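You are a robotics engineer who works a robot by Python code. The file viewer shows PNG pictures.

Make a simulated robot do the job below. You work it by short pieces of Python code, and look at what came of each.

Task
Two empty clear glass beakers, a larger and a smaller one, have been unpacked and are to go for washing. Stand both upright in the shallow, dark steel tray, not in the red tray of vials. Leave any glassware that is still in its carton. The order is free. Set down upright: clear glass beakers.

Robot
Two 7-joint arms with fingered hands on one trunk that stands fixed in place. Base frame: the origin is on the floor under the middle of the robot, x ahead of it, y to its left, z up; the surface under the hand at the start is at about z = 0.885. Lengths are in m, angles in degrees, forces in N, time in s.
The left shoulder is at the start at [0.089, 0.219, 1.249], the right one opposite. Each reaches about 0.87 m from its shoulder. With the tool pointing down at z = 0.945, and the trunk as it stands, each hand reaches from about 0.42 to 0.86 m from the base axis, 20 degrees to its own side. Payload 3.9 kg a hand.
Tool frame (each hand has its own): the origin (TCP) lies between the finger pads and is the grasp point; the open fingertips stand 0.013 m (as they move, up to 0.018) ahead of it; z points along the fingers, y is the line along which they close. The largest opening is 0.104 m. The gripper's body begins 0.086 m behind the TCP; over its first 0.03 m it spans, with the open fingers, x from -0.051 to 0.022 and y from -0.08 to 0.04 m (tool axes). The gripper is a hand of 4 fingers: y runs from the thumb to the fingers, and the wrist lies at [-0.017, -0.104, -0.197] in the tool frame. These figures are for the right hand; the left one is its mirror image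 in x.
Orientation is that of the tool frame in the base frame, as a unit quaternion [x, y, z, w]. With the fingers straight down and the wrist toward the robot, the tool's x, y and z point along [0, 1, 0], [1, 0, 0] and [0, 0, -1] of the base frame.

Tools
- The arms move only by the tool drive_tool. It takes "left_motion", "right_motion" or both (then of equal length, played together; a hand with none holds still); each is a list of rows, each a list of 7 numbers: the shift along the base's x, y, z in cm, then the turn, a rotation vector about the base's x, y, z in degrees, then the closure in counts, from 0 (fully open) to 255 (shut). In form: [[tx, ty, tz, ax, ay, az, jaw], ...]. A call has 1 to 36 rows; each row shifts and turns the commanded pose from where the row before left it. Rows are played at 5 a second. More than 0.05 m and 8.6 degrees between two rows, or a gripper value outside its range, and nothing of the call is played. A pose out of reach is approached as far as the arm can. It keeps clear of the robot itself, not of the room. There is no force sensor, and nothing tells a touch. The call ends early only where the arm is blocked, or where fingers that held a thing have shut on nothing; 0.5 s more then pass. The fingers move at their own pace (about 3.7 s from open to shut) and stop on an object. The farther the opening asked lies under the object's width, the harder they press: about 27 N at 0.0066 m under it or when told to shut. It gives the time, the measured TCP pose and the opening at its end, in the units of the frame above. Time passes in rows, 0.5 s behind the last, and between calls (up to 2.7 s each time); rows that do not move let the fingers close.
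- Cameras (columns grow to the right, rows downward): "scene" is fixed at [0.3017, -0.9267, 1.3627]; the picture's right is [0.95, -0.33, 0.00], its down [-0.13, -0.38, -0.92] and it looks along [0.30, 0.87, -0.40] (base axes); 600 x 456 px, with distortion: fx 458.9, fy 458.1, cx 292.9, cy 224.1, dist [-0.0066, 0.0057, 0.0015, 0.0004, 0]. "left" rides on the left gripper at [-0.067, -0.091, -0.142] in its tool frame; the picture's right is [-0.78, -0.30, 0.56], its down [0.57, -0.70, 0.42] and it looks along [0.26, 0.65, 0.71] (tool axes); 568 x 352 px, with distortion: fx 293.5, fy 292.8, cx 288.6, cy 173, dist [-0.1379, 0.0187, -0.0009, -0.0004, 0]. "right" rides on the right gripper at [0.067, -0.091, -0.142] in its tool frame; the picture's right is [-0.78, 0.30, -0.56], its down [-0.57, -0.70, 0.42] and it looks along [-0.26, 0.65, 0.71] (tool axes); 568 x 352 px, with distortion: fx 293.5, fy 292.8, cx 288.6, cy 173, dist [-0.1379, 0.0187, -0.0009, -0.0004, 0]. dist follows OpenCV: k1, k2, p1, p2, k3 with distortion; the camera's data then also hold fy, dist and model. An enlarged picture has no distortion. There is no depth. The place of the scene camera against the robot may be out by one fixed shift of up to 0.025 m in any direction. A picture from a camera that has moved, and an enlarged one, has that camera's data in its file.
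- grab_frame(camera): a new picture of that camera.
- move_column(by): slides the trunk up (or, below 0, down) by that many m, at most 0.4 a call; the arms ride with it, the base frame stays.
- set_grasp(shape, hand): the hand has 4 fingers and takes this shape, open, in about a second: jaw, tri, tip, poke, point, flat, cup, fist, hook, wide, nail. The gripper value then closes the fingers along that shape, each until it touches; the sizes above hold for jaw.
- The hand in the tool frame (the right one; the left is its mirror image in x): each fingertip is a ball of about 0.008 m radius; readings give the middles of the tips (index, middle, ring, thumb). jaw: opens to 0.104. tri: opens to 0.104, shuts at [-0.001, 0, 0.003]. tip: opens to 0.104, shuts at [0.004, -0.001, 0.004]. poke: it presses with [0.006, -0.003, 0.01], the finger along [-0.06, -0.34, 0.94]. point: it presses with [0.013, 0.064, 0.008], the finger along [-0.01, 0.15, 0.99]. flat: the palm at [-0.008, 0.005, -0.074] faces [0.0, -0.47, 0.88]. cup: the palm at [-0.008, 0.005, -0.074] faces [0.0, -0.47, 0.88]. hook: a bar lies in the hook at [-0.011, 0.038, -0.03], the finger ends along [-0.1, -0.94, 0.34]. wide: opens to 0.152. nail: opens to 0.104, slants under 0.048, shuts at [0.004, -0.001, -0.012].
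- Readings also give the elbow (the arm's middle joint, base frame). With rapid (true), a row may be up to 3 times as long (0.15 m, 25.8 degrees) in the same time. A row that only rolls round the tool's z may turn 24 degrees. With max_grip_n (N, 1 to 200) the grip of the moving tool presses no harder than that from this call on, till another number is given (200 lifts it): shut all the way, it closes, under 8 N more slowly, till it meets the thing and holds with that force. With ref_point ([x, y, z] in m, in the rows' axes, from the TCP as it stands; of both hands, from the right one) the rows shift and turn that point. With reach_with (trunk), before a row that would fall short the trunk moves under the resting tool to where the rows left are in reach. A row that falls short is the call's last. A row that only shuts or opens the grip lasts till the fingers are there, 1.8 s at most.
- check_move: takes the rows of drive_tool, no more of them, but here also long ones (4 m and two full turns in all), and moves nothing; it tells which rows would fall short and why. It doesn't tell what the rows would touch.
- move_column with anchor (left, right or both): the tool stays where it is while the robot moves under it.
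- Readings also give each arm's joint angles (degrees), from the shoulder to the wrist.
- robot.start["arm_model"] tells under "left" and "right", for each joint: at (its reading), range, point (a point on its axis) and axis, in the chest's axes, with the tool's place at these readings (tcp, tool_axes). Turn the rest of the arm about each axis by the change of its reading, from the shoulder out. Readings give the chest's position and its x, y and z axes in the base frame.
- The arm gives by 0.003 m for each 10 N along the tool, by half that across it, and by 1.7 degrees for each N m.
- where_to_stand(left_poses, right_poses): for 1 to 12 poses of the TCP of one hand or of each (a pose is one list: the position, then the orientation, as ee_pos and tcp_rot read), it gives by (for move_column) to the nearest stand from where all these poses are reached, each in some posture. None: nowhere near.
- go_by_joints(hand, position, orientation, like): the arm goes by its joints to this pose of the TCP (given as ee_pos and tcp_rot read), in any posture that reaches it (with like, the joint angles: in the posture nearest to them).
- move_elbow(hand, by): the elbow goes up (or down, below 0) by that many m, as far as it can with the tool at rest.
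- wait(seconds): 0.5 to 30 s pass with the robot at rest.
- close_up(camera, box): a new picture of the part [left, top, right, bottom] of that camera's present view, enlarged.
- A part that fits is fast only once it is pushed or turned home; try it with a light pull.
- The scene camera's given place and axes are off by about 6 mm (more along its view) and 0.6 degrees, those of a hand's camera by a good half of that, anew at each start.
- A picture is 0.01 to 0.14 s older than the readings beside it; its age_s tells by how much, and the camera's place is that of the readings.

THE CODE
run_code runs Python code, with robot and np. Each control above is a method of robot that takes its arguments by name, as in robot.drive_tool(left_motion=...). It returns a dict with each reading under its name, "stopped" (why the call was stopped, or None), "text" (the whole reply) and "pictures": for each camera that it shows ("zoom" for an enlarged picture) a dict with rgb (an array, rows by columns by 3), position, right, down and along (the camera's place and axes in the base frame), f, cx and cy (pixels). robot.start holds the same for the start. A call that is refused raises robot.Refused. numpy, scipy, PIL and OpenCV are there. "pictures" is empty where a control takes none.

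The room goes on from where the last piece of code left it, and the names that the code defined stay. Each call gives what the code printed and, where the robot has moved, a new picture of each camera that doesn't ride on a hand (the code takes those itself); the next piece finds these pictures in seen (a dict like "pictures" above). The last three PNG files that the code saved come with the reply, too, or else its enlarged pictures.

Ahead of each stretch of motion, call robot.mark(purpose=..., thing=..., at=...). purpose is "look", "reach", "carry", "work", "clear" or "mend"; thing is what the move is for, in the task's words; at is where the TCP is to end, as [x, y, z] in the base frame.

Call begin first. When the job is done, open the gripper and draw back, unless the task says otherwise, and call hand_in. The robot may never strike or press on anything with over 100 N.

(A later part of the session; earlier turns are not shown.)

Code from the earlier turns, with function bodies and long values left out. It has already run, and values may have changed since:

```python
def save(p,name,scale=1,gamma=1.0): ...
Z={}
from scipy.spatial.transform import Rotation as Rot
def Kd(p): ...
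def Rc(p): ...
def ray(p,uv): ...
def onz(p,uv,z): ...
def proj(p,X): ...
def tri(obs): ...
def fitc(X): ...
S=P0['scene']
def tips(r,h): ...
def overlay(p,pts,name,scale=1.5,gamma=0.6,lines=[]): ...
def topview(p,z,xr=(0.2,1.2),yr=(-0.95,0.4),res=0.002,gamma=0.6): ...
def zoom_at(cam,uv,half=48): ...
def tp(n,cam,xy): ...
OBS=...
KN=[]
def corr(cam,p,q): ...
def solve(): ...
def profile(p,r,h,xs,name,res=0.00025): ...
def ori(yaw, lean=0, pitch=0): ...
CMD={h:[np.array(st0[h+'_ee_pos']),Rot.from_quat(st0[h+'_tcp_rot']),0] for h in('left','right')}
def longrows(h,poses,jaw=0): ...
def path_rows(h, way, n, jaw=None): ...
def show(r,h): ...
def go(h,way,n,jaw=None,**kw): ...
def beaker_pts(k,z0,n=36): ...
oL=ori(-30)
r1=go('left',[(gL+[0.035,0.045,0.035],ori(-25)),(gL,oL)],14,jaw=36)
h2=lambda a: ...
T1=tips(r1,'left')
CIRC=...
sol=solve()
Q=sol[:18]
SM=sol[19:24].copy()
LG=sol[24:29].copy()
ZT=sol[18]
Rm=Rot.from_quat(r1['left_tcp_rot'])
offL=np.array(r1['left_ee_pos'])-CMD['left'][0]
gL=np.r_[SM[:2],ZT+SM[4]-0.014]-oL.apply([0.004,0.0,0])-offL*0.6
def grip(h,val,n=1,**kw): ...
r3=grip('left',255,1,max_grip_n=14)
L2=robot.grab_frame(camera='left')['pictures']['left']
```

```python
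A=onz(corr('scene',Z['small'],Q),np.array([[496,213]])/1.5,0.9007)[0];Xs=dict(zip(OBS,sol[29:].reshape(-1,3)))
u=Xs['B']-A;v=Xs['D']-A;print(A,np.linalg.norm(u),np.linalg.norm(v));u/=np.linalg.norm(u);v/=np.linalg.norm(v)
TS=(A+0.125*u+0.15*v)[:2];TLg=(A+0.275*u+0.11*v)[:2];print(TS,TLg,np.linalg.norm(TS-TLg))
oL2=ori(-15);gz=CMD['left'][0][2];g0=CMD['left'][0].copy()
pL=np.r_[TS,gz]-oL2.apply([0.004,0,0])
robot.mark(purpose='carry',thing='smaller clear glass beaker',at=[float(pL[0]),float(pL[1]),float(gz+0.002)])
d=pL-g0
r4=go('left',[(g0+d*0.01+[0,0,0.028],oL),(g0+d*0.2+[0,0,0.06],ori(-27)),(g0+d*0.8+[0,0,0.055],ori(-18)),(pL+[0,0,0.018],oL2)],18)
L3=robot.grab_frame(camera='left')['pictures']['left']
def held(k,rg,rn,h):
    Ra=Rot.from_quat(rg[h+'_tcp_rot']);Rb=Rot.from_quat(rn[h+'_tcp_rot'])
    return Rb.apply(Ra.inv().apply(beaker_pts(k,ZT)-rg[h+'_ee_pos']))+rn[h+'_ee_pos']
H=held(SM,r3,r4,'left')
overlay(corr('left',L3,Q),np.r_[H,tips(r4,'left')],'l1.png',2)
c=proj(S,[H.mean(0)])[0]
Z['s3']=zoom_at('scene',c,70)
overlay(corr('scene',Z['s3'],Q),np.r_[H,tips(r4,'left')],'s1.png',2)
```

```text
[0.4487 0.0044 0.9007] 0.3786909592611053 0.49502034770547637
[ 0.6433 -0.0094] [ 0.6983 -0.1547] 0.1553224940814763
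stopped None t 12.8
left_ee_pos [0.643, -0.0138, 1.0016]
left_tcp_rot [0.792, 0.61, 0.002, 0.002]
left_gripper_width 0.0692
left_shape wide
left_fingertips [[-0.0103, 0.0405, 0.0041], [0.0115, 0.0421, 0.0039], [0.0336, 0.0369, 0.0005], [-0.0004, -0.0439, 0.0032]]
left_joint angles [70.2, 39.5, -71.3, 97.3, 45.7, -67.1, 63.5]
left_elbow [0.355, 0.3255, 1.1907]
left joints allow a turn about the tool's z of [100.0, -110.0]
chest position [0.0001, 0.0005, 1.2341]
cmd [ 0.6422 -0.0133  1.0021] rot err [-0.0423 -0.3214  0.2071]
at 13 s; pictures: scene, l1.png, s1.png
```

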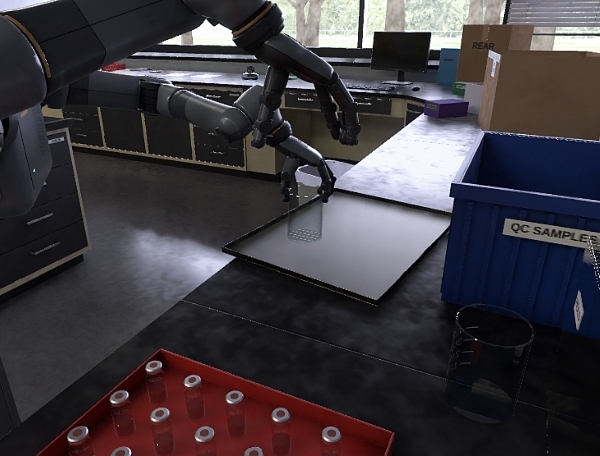

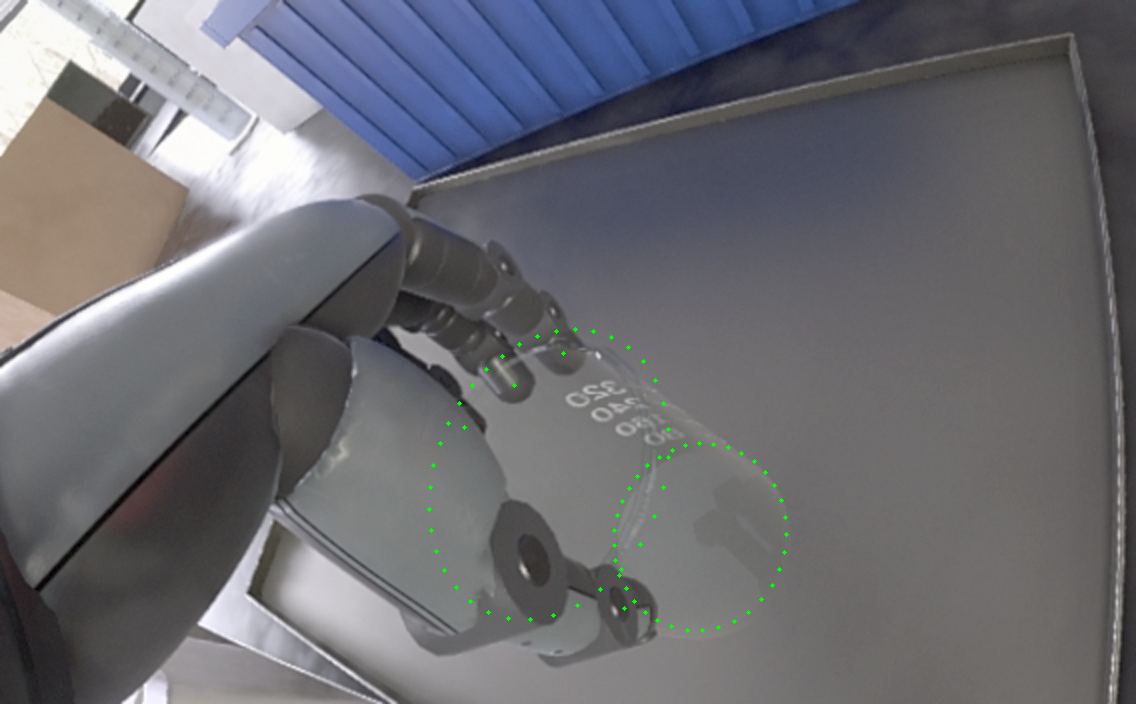

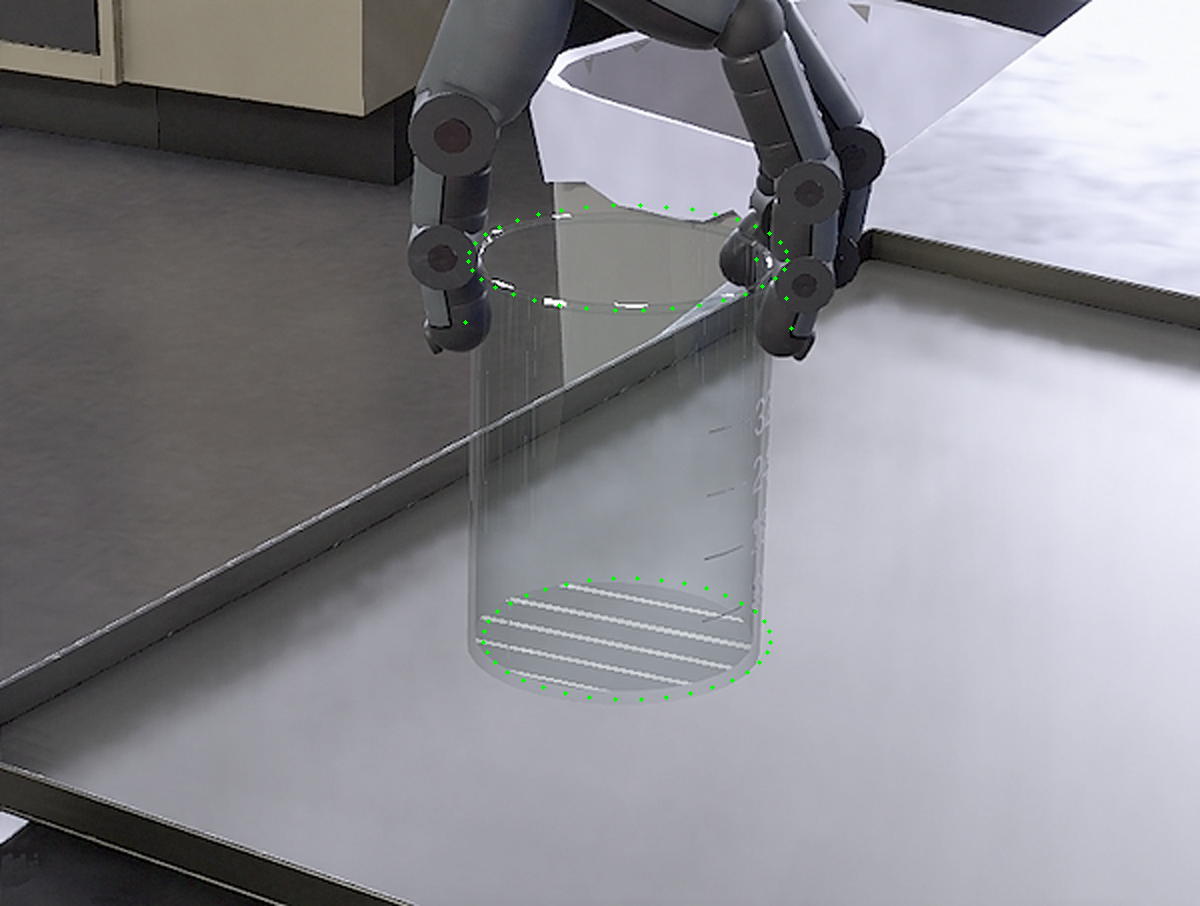

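```python
r5=go('left',[(pL+[0,0,0.0028],oL2)],5)
H=held(SM,r3,r5,'left')
Z['s4']=zoom_at('scene',c,70)
overlay(corr('scene',Z['s4'],Q),np.r_[H,tips(r5,'left')],'s1.png',2)
L4=robot.grab_frame(camera='left')['pictures']['left']
overlay(corr('left',L4,Q),np.r_[H,tips(r5,'left')],'l1.png',2)
```

```text
stopped None t 14.0
left_ee_pos [0.6417, -0.013, 0.988]
left_tcp_rot [0.793, 0.61, 0.002, 0.002]
left_gripper_width 0.0692
left_shape wide
left_fingertips [[-0.0103, 0.0405, 0.0041], [0.0115, 0.0421, 0.0039], [0.0336, 0.0369, 0.0005], [-0.0004, -0.0439, 0.0032]]
left_joint angles [69.0, 39.2, -71.9, 96.9, 44.2, -66.0, 63.9]
left_elbow [0.3533, 0.3267, 1.1839]
left joints allow a turn about the tool's z of [100.0, -100.0]
chest position [-0.0, 0.0005, 1.2342]
cmd [ 0.6422 -0.0133  0.9869] rot err [-0.0423 -0.3212  0.1372]
at 14 s; pictures: scene, s1.png, l1.png
```

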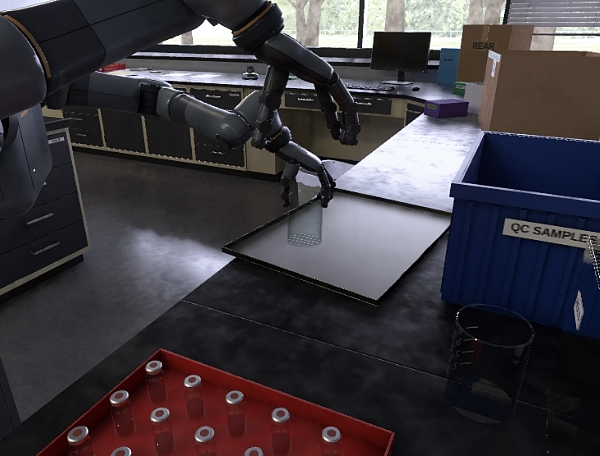

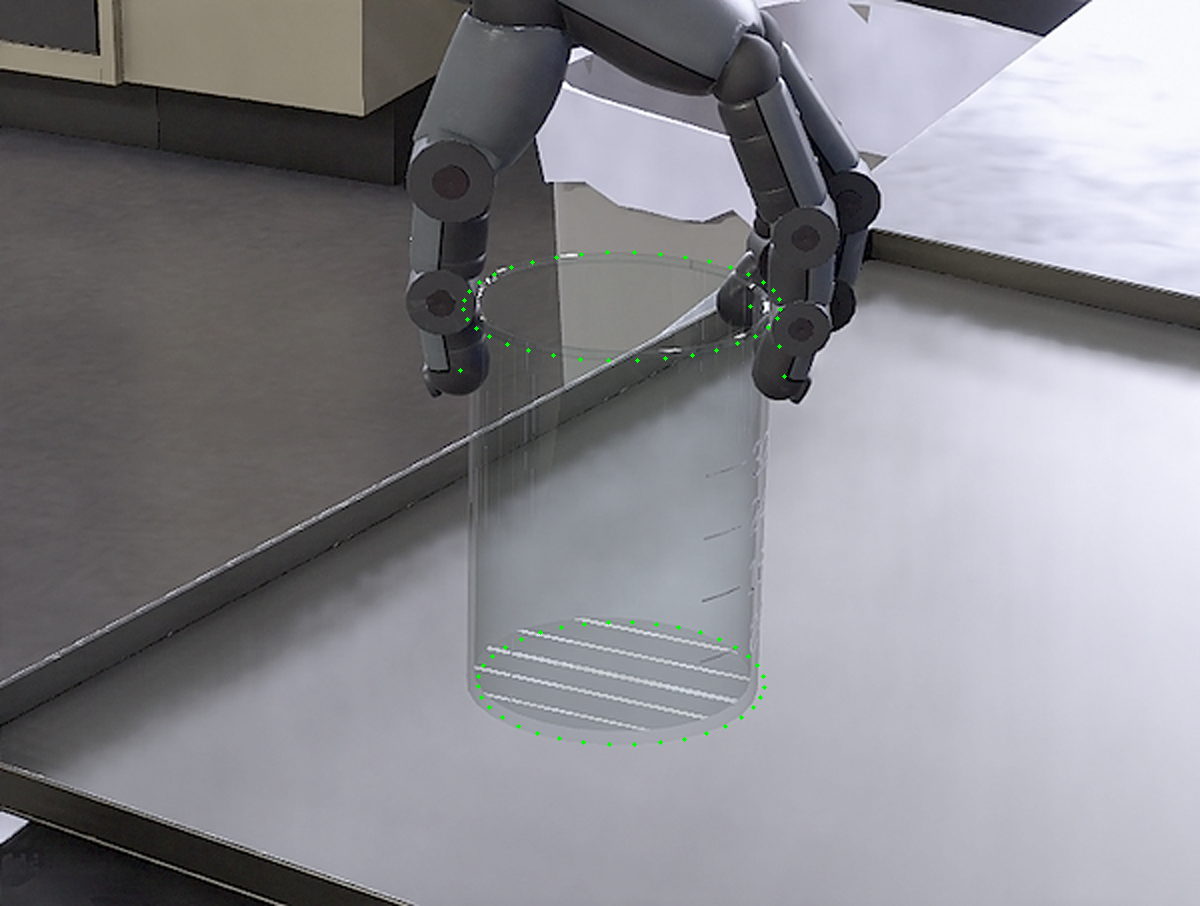

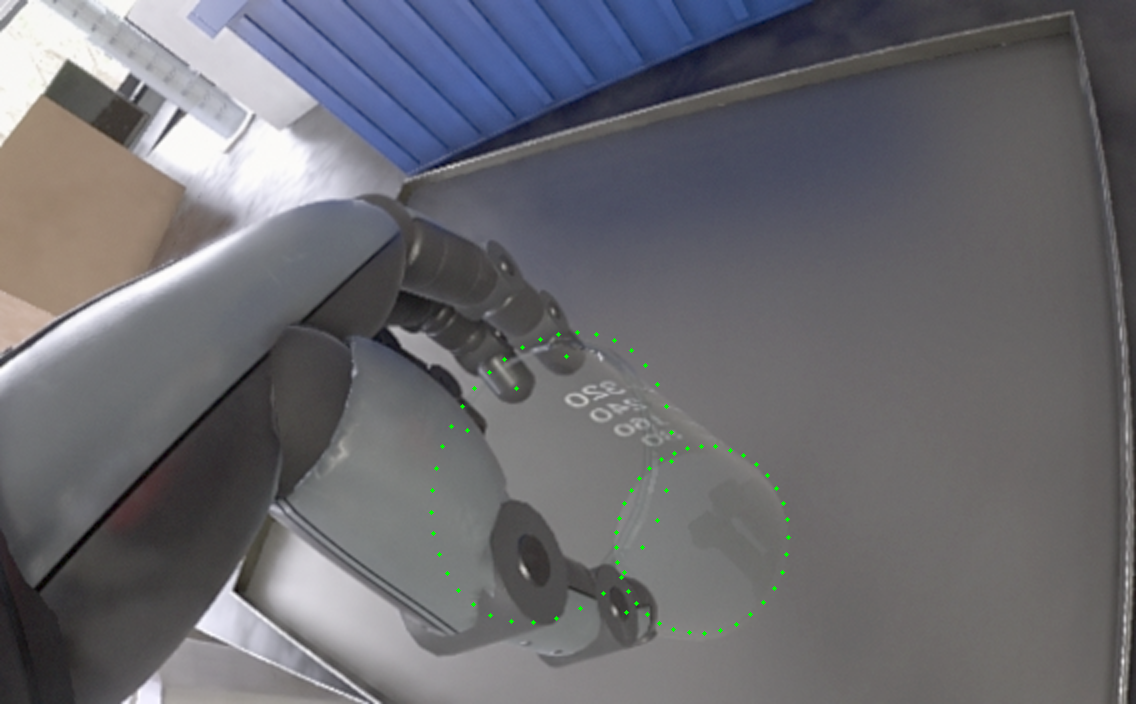

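```python
robot.mark(purpose='clear',thing='smaller clear glass beaker',at=[0.57,0.14,1.13])
r6=grip('left',52,1)
p=CMD['left'][0].copy()
if r6['left_gripper_width']>0.11:
    r7=go('left',[(p+[0,0,0.045],oL2),(p+[-0.015,0.03,0.095],ori(-15)),(np.array([0.57,0.14,1.13]),ori(-15))],11)
Sz=lambda n:corr('scene',Z[n],Q)
bx=onz(Sz('large'),np.array([[680,472],[686,675]])/1.5,ZT);bx2=onz(corr('right',Z['r2'],Q),np.array([[122,255],[222,515]])/1.5,ZT)
nb=np.array([1,-1,0])/np.sqrt(2)
print(bx,bx2,bx@nb,bx2@nb,'beaker',np.r_[LG[:2],0]@nb)
for z in(1.12,1.125,1.13):
    t=onz(Sz('edge'),np.array([[865,98],[899,265]])/1.5,z);print(t,t@nb)
hp=np.array([[-0.037,0.078,-0.008],[-0.035,0.075,-0.02],[-0.033,0.065,-0.045],[-0.03,0.028,-0.082],[-0.017,-0.104,-0.197],[-0.017,-0.06,-0.14],[0,-0.078,-0.008]]);hr=np.array([.009,.014,.016,.018,.045,.04,.009])
for yaw in(35,40,45):
    for lean in(12,15):
        o=ori(yaw,lean);g=np.r_[LG[:2],0.995]-ori(yaw).apply([-0.005,0,0])
        print(yaw,lean,0.958-(g+o.apply(hp))@nb-hr,np.linalg.norm(g+o.apply(hp[4])-[0.089,-0.219,1.249]))
Z['s5']=zoom_at('scene',c,70);save(Z['s5'],'s1.png',1.5,0.7)
L5=robot.grab_frame(camera='left')['pictures']['left'];save(L5,'l1.png',2,0.7)
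```

```text
stopped None t 16.0
left_ee_pos [0.6436, -0.0134, 0.9863]
left_tcp_rot [0.792, 0.61, 0.002, 0.002]
left_gripper_width 0.1221
left_shape wide
left_fingertips [[-0.0131, 0.0669, -0.0027], [0.0109, 0.0688, -0.0011], [0.0358, 0.0671, -0.0043], [0.0004, -0.0686, -0.0042]]
left_joint angles [68.9, 39.1, -72.0, 96.8, 44.2, -66.0, 63.9]
left_elbow [0.3527, 0.3266, 1.1841]
left joints allow a turn about the tool's z of [100.0, -100.0]
chest position [-0.0001, 0.0006, 1.2341]
stopped None t 18.6
left_ee_pos [0.5717, 0.1405, 1.1304]
left_tcp_rot [0.792, 0.61, 0.004, 0.003]
left_gripper_width 0.1222
left_shape wide
left_fingertips [[-0.0131, 0.0669, -0.0027], [0.0109, 0.0688, -0.0011], [0.0358, 0.0671, -0.0043], [0.0004, -0.0686, -0.0042]]
left_joint angles [65.9, 74.2, -53.0, 125.2, 66.5, -71.8, 54.1]
left_elbow [0.2574, 0.4561, 1.264]
left joints allow a turn about the tool's z of [200.0, -160.0]
chest position [0.0004, 0.0013, 1.2354]
cmd [0.57 0.14 1.13] rot err [ 0.0063 -0.5731  0.2071]
[[ 0.793  -0.5625  0.8875]
 [ 0.7334 -0.6225  0.8875]] [[ 0.6676 -0.6903  0.8875]
 [ 0.5653 -0.7903  0.8875]] [0.9585 0.9588] [0.9602 0.9586] beaker 0.8759964870858717
[[ 0.796  -0.5611  1.12  ]
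 [ 0.6863 -0.6679  1.12  ]] [0.9597 0.9575]
[[ 0.7854 -0.5687  1.125 ]
 [ 0.678  -0.6732  1.125 ]] [0.9575 0.9555]
[[ 0.7747 -0.5764  1.13  ]
 [ 0.6697 -0.6786  1.13  ]] [0.9554 0.9534]
35 12 [0.0304 0.0303 0.0371 0.052  0.0839 0.0696 0.0931] 0.621340415452357
35 15 [0.0312 0.0317 0.0397 0.0564 0.094  0.0769 0.0935] 0.6118527528925143
40 12 [0.0368 0.0365 0.0425 0.0543 0.0753 0.0646 0.0864] 0.629310805399215
40 15 [0.0376 0.0379 0.0452 0.0588 0.0855 0.072  0.0868] 0.6195461382427964
45 12 [0.0435 0.0429 0.0481 0.0567 0.0663 0.0595 0.0797] 0.6377147433898319
45 15 [0.0443 0.0444 0.0508 0.0612 0.0766 0.0668 0.0801] 0.6277662147580195
at 19 s; pictures: scene, s1.png, l1.png
```

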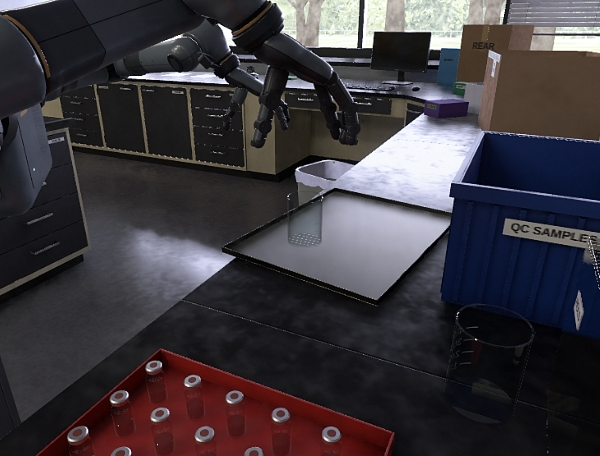

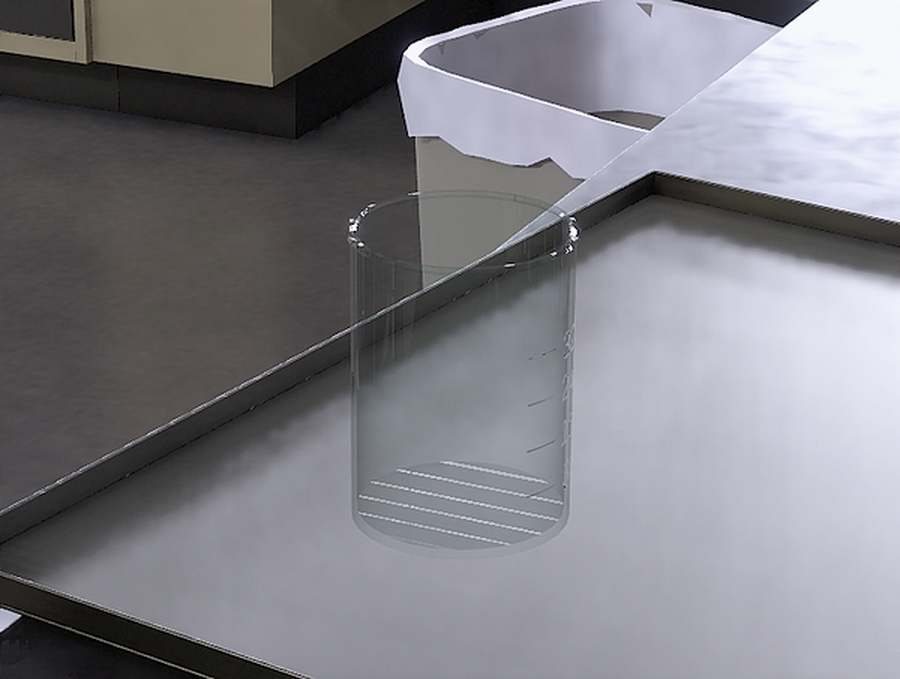

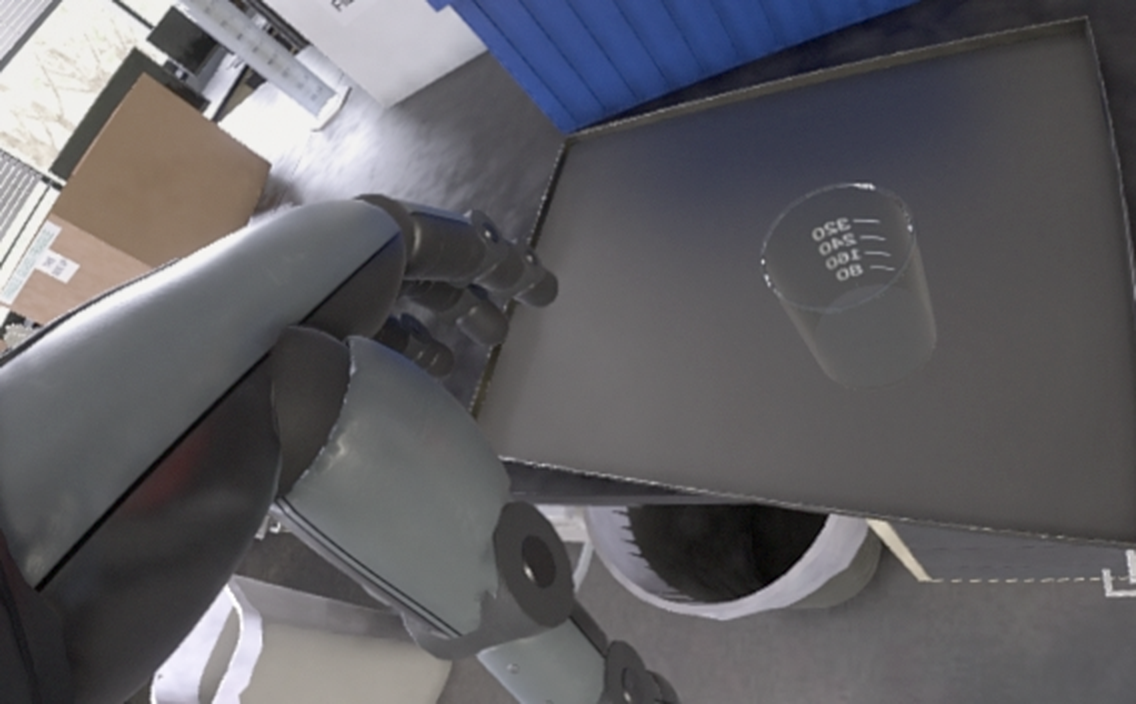

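```python
oR=ori(35,12);flat=ori(35)
gR=np.r_[LG[:2],ZT+LG[4]-0.019]-flat.apply([-0.004,0,0])
preR=gR+[-0.004,0.005,0.058]
way=[(preR+[-0.03,0.036,0.045],ori(32,11)),(preR,oR)]
rows,pts=path_rows('right',way,14,24)
ck=robot.check_move(right_motion=rows);print(ck['text'])
print('min box clearance',min((0.958-(q+o.apply(hp))@nb-hr).min() for q,o in pts))
if ck['text'].startswith('every row'):
    robot.mark(purpose='reach',thing='larger clear glass beaker',at=[float(x) for x in gR])
    robot.set_grasp(shape='wide',hand='right')
    q1=go('right',way,14,jaw=24)
    R1=robot.grab_frame(camera='right')['pictures']['right']
    overlay(corr('right',R1,Q),np.r_[beaker_pts(LG,ZT),tips(q1,'right')],'r1.png',2)
    Z['q1']=robot.close_up(camera='scene',box=[400,230,600,430])['pictures']['zoom']
    overlay(corr('scene',Z['q1'],Q),np.r_[beaker_pts(LG,ZT),tips(q1,'right')],'s1.png',2)
    Z['q1r']=robot.close_up(camera='right',box=[110,110,400,345])['pictures']['zoom'];save(Z['q1r'],'a.png',2,0.55)
```

```text
every row is in reach
right fingertips at the last pose, as now bent (base frame): [[0.726, -0.499, 1.045], [0.74, -0.517, 1.048], [0.752, -0.536, 1.057], [0.635, -0.576, 1.049]]
min box clearance 0.03566309560526727
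stopped None t 22.9
right_ee_pos [0.6847, -0.5419, 1.0472]
right_tcp_rot [0.46, 0.882, -0.048, 0.092]
right_gripper_width 0.1371
right_shape wide
right_fingertips [[0.014, 0.076, -0.0091], [-0.0117, 0.0772, -0.0069], [-0.0374, 0.0766, -0.0112], [-0.0001, -0.0776, -0.0087]]
right_joint angles [50.5, 64.2, -23.5, 54.4, 83.9, -68.8, -48.9]
right_elbow [0.2634, -0.4503, 1.1992]
right joints allow a turn about the tool's z of [150.0, -10.0]
chest position [0.0003, 0.0011, 1.2354]
cmd [ 0.6843 -0.5399  1.0494] rot err [ 0.0721  0.0526 -0.0881]
at 23 s; pictures: scene, r1.png, s1.png, a.png
```

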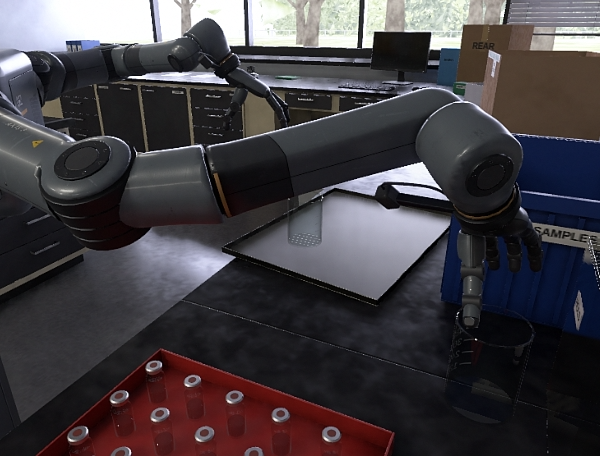

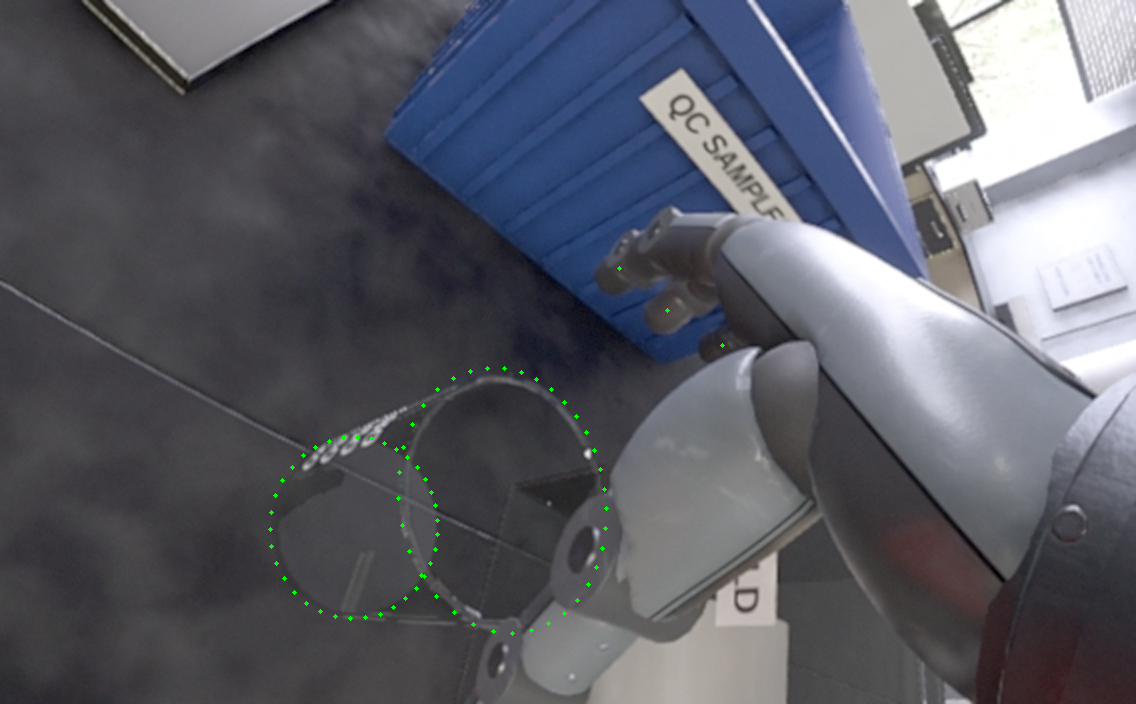

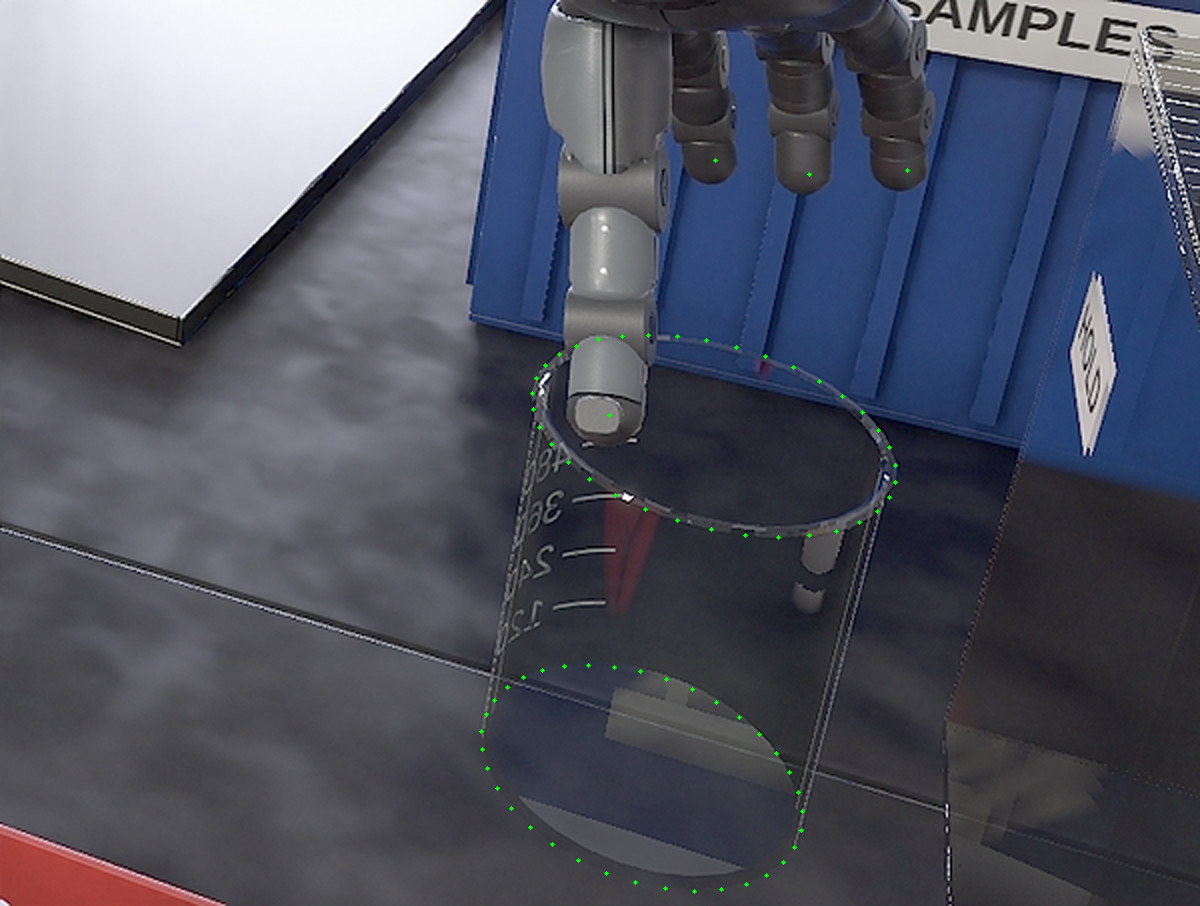

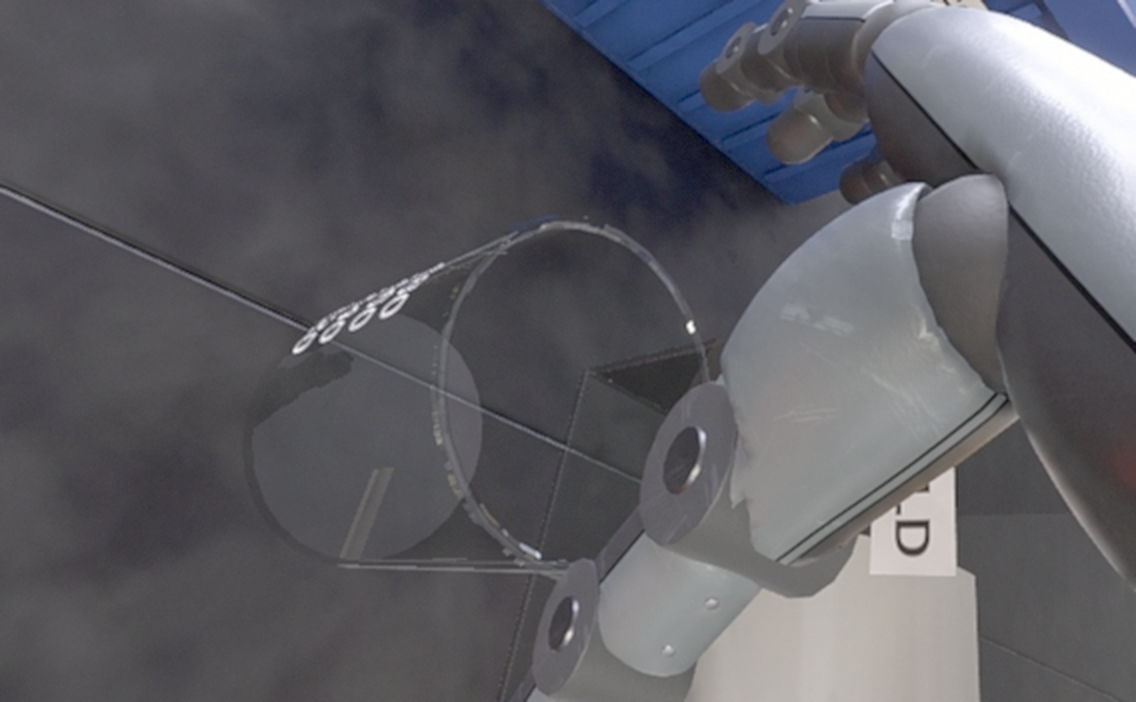

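```python
T=tips(q1,'right')
for X,uv in zip(T,[(710,158),(803,167),(898,163),(607,410)]): KN.append(('scene',Z['q1'],h2(uv),X))
for X,uv in zip(T,[(723,86),(792,138),(865,181)]): KN.append(('right',Z['q1r'],h2(uv),X))
CIRC+=[('right',Z['q1r'],h2([[431,410],[438,335],[465,275],[510,233],[565,218],[620,231],[668,275],[698,328],[710,378],[442,465],[470,520],[520,564]]),'l','t'),
('right',Z['q1r'],h2([[280,360],[253,400],[243,450],[254,500],[290,545],[330,565]]),'l','b')]
OBS['B'].append(('right',R1,h2((189,79))));OBS['binb'].append(('right',R1,h2((385,138))))
sol=solve();Q=sol[:18];LG=sol[24:29].copy();ZT=sol[18]
offR=np.array(q1['right_ee_pos'])-CMD['right'][0]
gR=np.r_[LG[:2],ZT+LG[4]-0.019]-flat.apply([-0.004,-0.001,0])-offR*[0.7,0.7,0]
print(gR)
rows,pts=path_rows('right',[(gR,oR)],6,36);ck=robot.check_move(right_motion=rows);print(ck['text'])
if ck['text'].startswith('every row'):
    q2=go('right',[(gR,oR)],6,jaw=36)
    e=flat.inv().apply(np.r_[LG[:2],ZT+LG[4]]-q2['right_ee_pos']);print('rim centre rel',e)
    if q2['stopped'] is None and abs(e[0]+0.004)<0.003 and abs(e[1]+0.001)<0.003:
        q3=grip('right',255,1,max_grip_n=16)
    R2=robot.grab_frame(camera='right')['pictures']['right']
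    overlay(corr('right',R2,Q),beaker_pts(LG,ZT),'r1.png',2)
    Z['q2']=robot.close_up(camera='scene',box=[400,230,600,430])['pictures']['zoom']
    overlay(corr('scene',Z['q2'],Q),beaker_pts(LG,ZT),'s1.png',2)
```

```text
chi2 67.9817394407324 142
[[-0.0036  0.0066  0.0112  0.0041 -0.0022  0.0003]
 [ 0.0043 -0.0008  0.0059 -0.0059 -0.0021 -0.005 ]
 [ 0.0019 -0.0019 -0.0001  0.0062  0.0021 -0.0034]]
zt 0.8864811004471426 0.0007322925773513301
small [ 0.4006 -0.161   0.0389  0.0416  0.1099] [0.0007 0.0007 0.0006 0.0003 0.0007]
large [ 0.6924 -0.5493  0.0448  0.0465  0.1229] [0.0009 0.0007 0.0006 0.0003 0.0008]
B [ 0.6711 -0.3036  0.8996]
Bb [ 0.6716 -0.3044  0.8872]
C [ 1.0731 -0.0099  0.8997]
D [0.8513 0.2946 0.8996]
binb [ 0.7919 -0.3255  0.8866]
binb2 [ 1.1014 -0.0144  0.8862]
bint [ 0.7855 -0.3174  1.1144]
red [ 0.5411 -0.5829  0.9158]
seam [ 0.3398 -0.1638  0.8853]
[ 0.6907 -0.5441  0.9904]
every row is in reach
right fingertips at the last pose, as now bent (base frame): [[0.744, -0.489, 0.996], [0.759, -0.509, 1.0], [0.773, -0.529, 1.01], [0.625, -0.589, 0.999]]
stopped None t 24.6
right_ee_pos [0.6897, -0.5459, 0.9902]
right_tcp_rot [0.46, 0.882, -0.048, 0.092]
right_gripper_width 0.1291
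right_shape wide
right_fingertips [[0.0131, 0.0714, -0.0042], [-0.0109, 0.0722, -0.0028], [-0.0367, 0.071, -0.0069], [0.0001, -0.0732, -0.0053]]
right_joint angles [49.6, 59.4, -24.0, 47.7, 83.1, -64.4, -54.2]
right_elbow [0.2714, -0.4325, 1.1775]
right joints allow a turn about the tool's z of [140.0, -10.0]
chest position [0.0005, 0.0011, 1.2354]
cmd [ 0.6907 -0.5441  0.9904] rot err [ 0.0721  0.0526 -0.0881]
rim centre rel [-0.0043  0.0003 -0.0192]
stopped None t 27.5
right_ee_pos [0.6895, -0.5459, 0.9903]
right_tcp_rot [0.46, 0.882, -0.048, 0.093]
right_gripper_width 0.0866
right_shape wide
right_fingertips [[0.0107, 0.0465, 0.0046], [-0.0104, 0.0481, 0.0043], [-0.0324, 0.0447, -0.0001], [0.0001, -0.0513, 0.0039]]
right_joint angles [49.5, 59.5, -24.0, 47.9, 83.1, -64.4, -54.0]
right_elbow [0.2733, -0.4321, 1.1799]
right joints allow a turn about the tool's z of [140.0, -10.0]
chest position [0.0005, 0.0011, 1.2354]
at 27 s; pictures: scene, r1.png, s1.png
```

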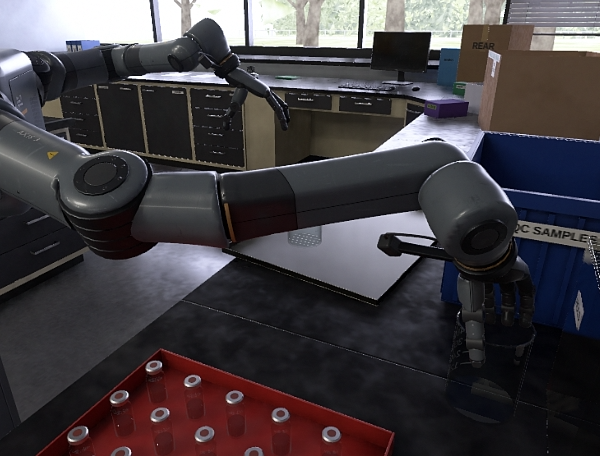

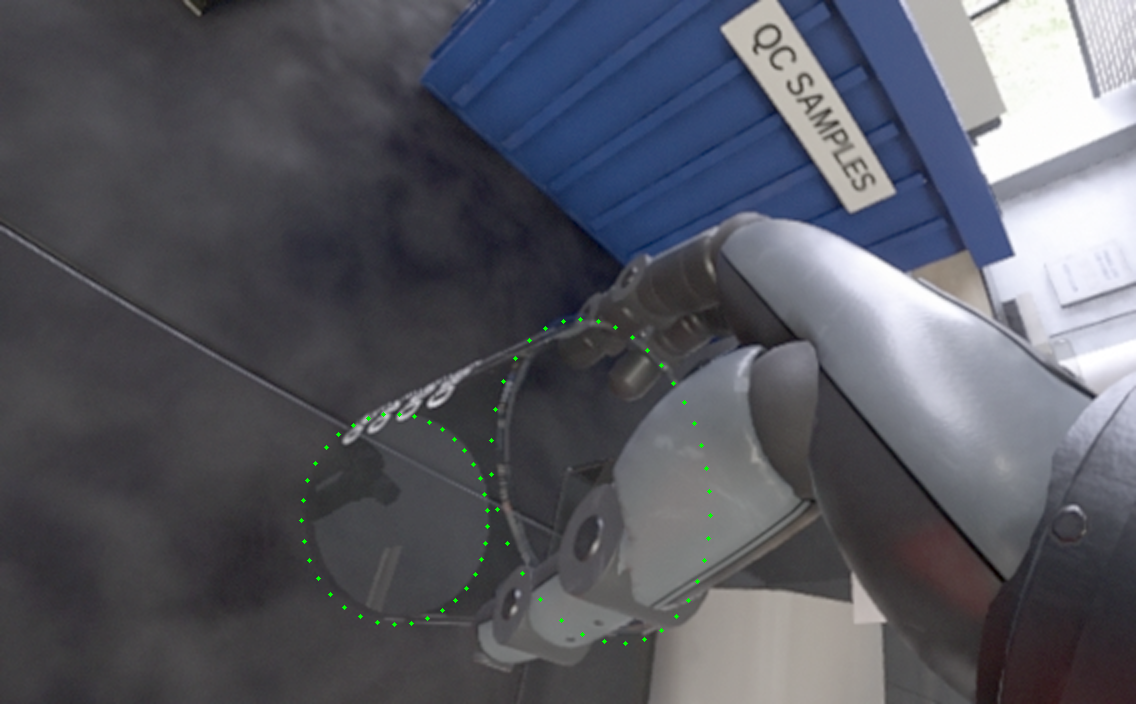

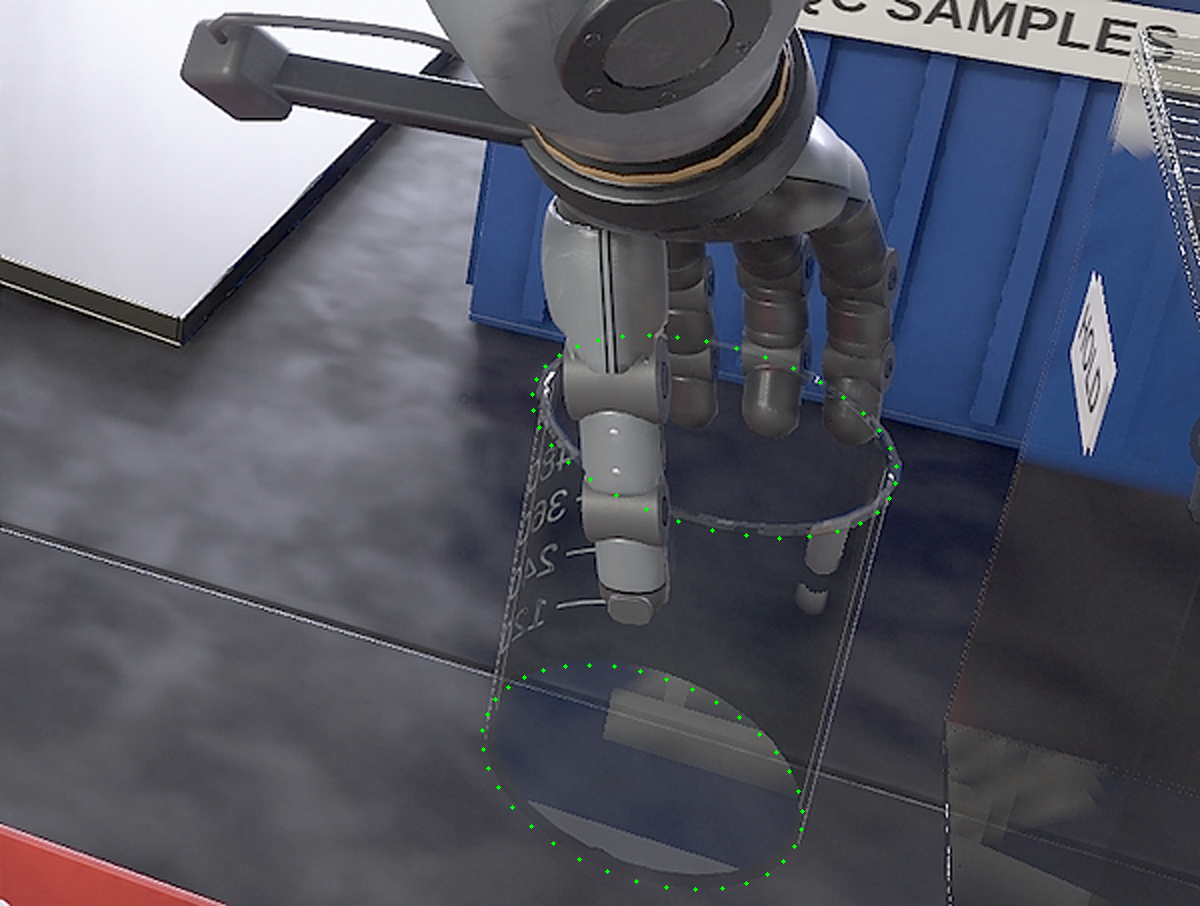

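```python
g0=CMD['right'][0].copy();gz=g0[2]
pR=np.r_[TLg,gz]-flat.apply([-0.004,0,0])
way=[(g0+[-0.003,0.004,0.028],oR),(np.array([0.665,-0.485,gz+0.058]),oR),(np.array([0.635,-0.335,gz+0.062]),oR),(pR+[-0.018,-0.035,0.052],oR),(pR+[0,0,0.02],oR)]
rows,pts=path_rows('right',way,22)
mb=np.array([1,1,0])/np.sqrt(2)
def dbin(P): return np.hypot(np.maximum(0.779-P@nb,0),np.maximum(0.33-P@mb,0))
print('bin clearance',min((dbin(q+o.apply(hp))-hr).min() for q,o in pts))
ck=robot.check_move(right_motion=rows);print(ck['text'])
if ck['text'].startswith('every row'):
    robot.mark(purpose='carry',thing='larger clear glass beaker',at=[float(pR[0]),float(pR[1]),float(gz+0.003)])
    q4=go('right',way,22)
    H=held(LG,q3,q4,'right')
    R3=robot.grab_frame(camera='right')['pictures']['right']
    overlay(corr('right',R3,Q),H,'r1.png',2)
    c=proj(S,[H.mean(0)])[0]
    Z['q3']=zoom_at('scene',c,80)
    overlay(corr('scene',Z['q3'],Q),np.r_[H,tips(q4,'right')],'s1.png',2)
    cl=proj(L5,[H.mean(0)])[0]
    Z['q3l']=zoom_at('left',cl,100)
    overlay(corr('left',Z['q3l'],Q),np.r_[H,tips(q4,'right')],'l1.png',2)
```

```text
bin clearance 0.05660582573822722
every row is in reach
right fingertips at the last pose, as now bent (base frame): [[0.729, -0.118, 1.004], [0.742, -0.135, 1.01], [0.75, -0.154, 1.018], [0.655, -0.183, 1.007]]
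stopped None t 32.6
right_ee_pos [0.6966, -0.1524, 1.0085]
right_tcp_rot [0.46, 0.882, -0.048, 0.092]
right_gripper_width 0.0891
right_shape wide
right_fingertips [[0.0107, 0.0465, 0.0046], [-0.0109, 0.0479, 0.0048], [-0.0324, 0.0447, -0.0001], [0.0004, -0.0542, 0.003]]
right_joint angles [51.4, 45.6, -44.0, 93.0, 49.2, -66.1, 10.4]
right_elbow [0.3044, -0.3776, 1.1378]
right joints allow a turn about the tool's z of [140.0, -80.0]
chest position [0.0011, 0.0, 1.2343]
cmd [ 0.696  -0.1514  1.0104] rot err [ 0.0721  0.0526 -0.0881]
at 33 s; pictures: scene, r1.png, s1.png, l1.png
```

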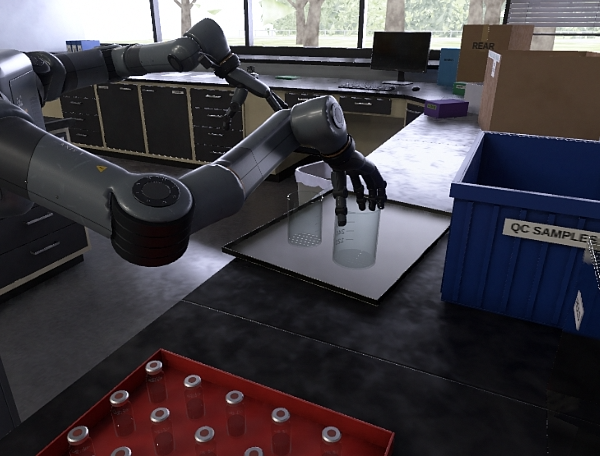

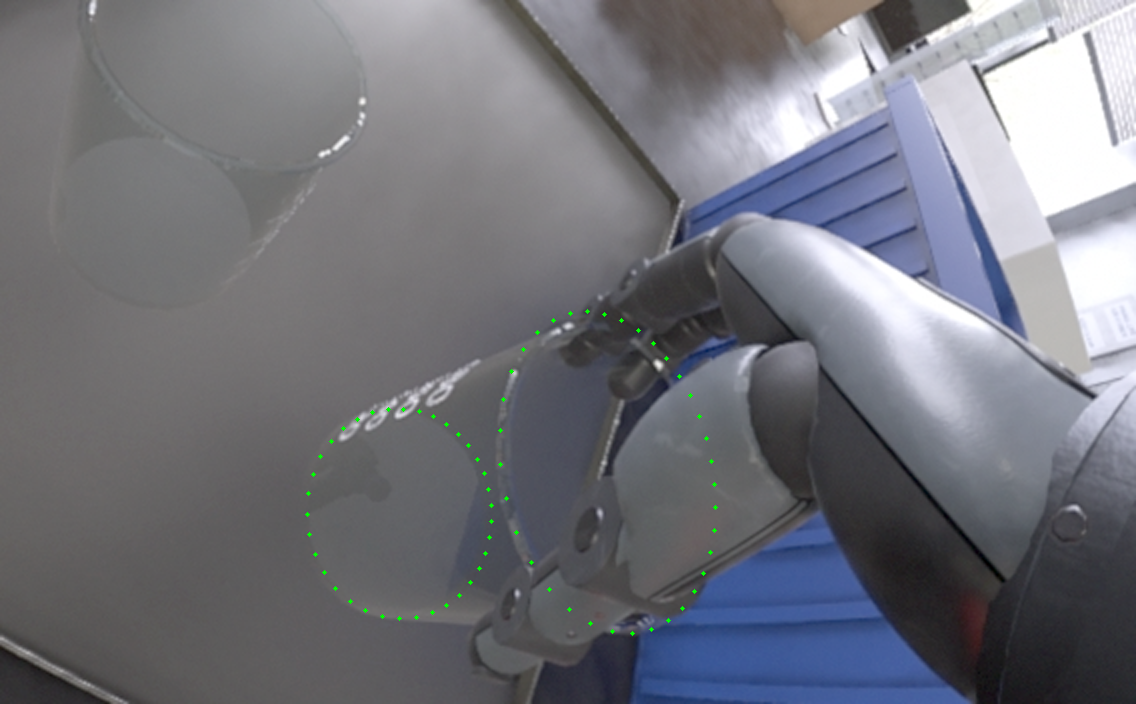

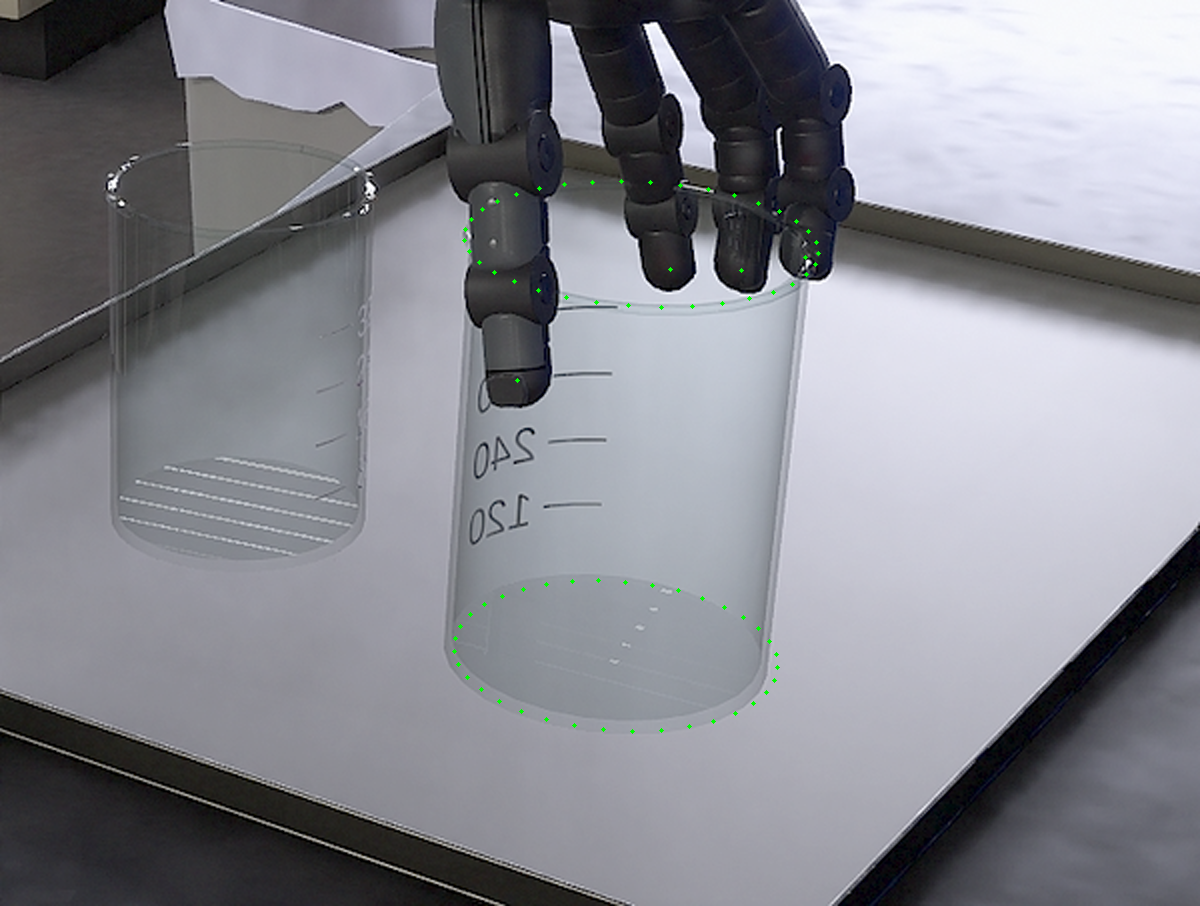

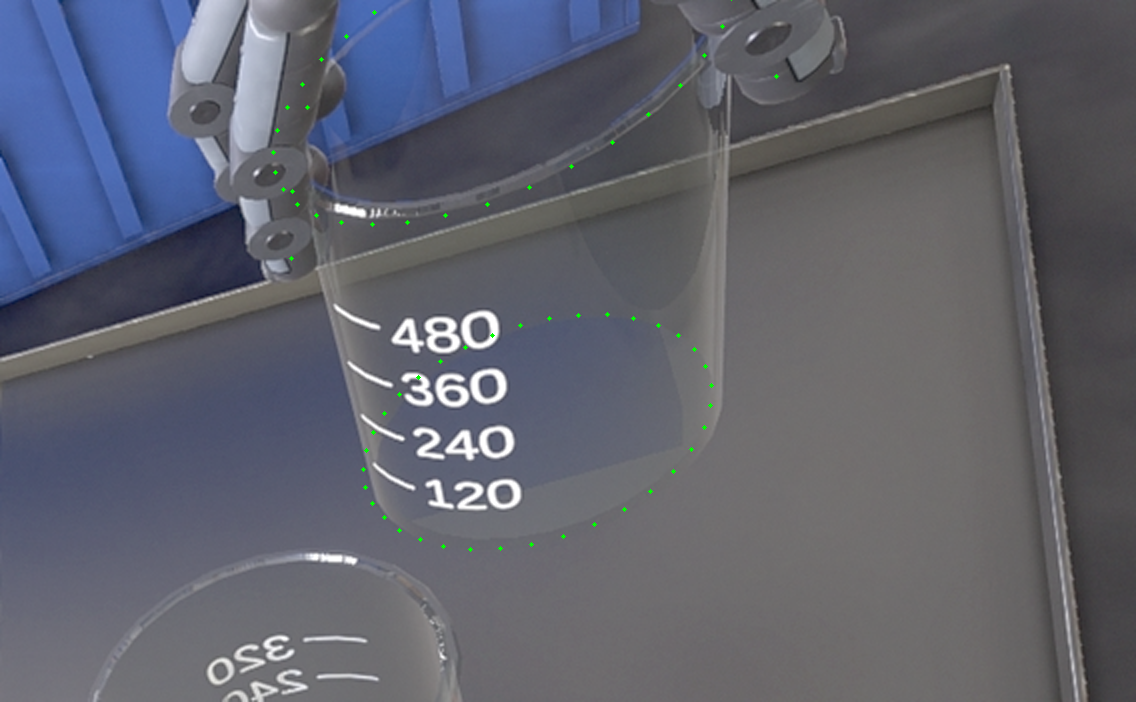

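```python
q5=go('right',[(pR+[0,0,0.003],oR)],5)
H=held(LG,q3,q5,'right')
Z['q4']=zoom_at('scene',c,80)
overlay(corr('scene',Z['q4'],Q),np.r_[H,tips(q5,'right')],'s1.png',2)
Z['q4l']=zoom_at('left',cl,100)
overlay(corr('left',Z['q4l'],Q),np.r_[H,tips(q5,'right')],'l1.png',2)
print(H[:36,2].mean()-ZT)
```

```text
stopped None t 33.9
right_ee_pos [0.6947, -0.1524, 0.9954]
right_tcp_rot [0.46, 0.882, -0.048, 0.092]
right_gripper_width 0.089
right_shape wide
right_fingertips [[0.0107, 0.0465, 0.0046], [-0.0109, 0.0479, 0.0048], [-0.0324, 0.0447, -0.0001], [0.0004, -0.0542, 0.003]]
right_joint angles [50.2, 45.1, -44.6, 92.5, 48.0, -64.7, 10.6]
right_elbow [0.3048, -0.379, 1.1283]
right joints allow a turn about the tool's z of [140.0, -80.0]
chest position [0.0012, 0.0001, 1.2344]
cmd [ 0.696  -0.1514  0.9934] rot err [ 0.0721  0.0526 -0.0881]
0.0050919025809855745
at 34 s; pictures: scene, s1.png, l1.png
```

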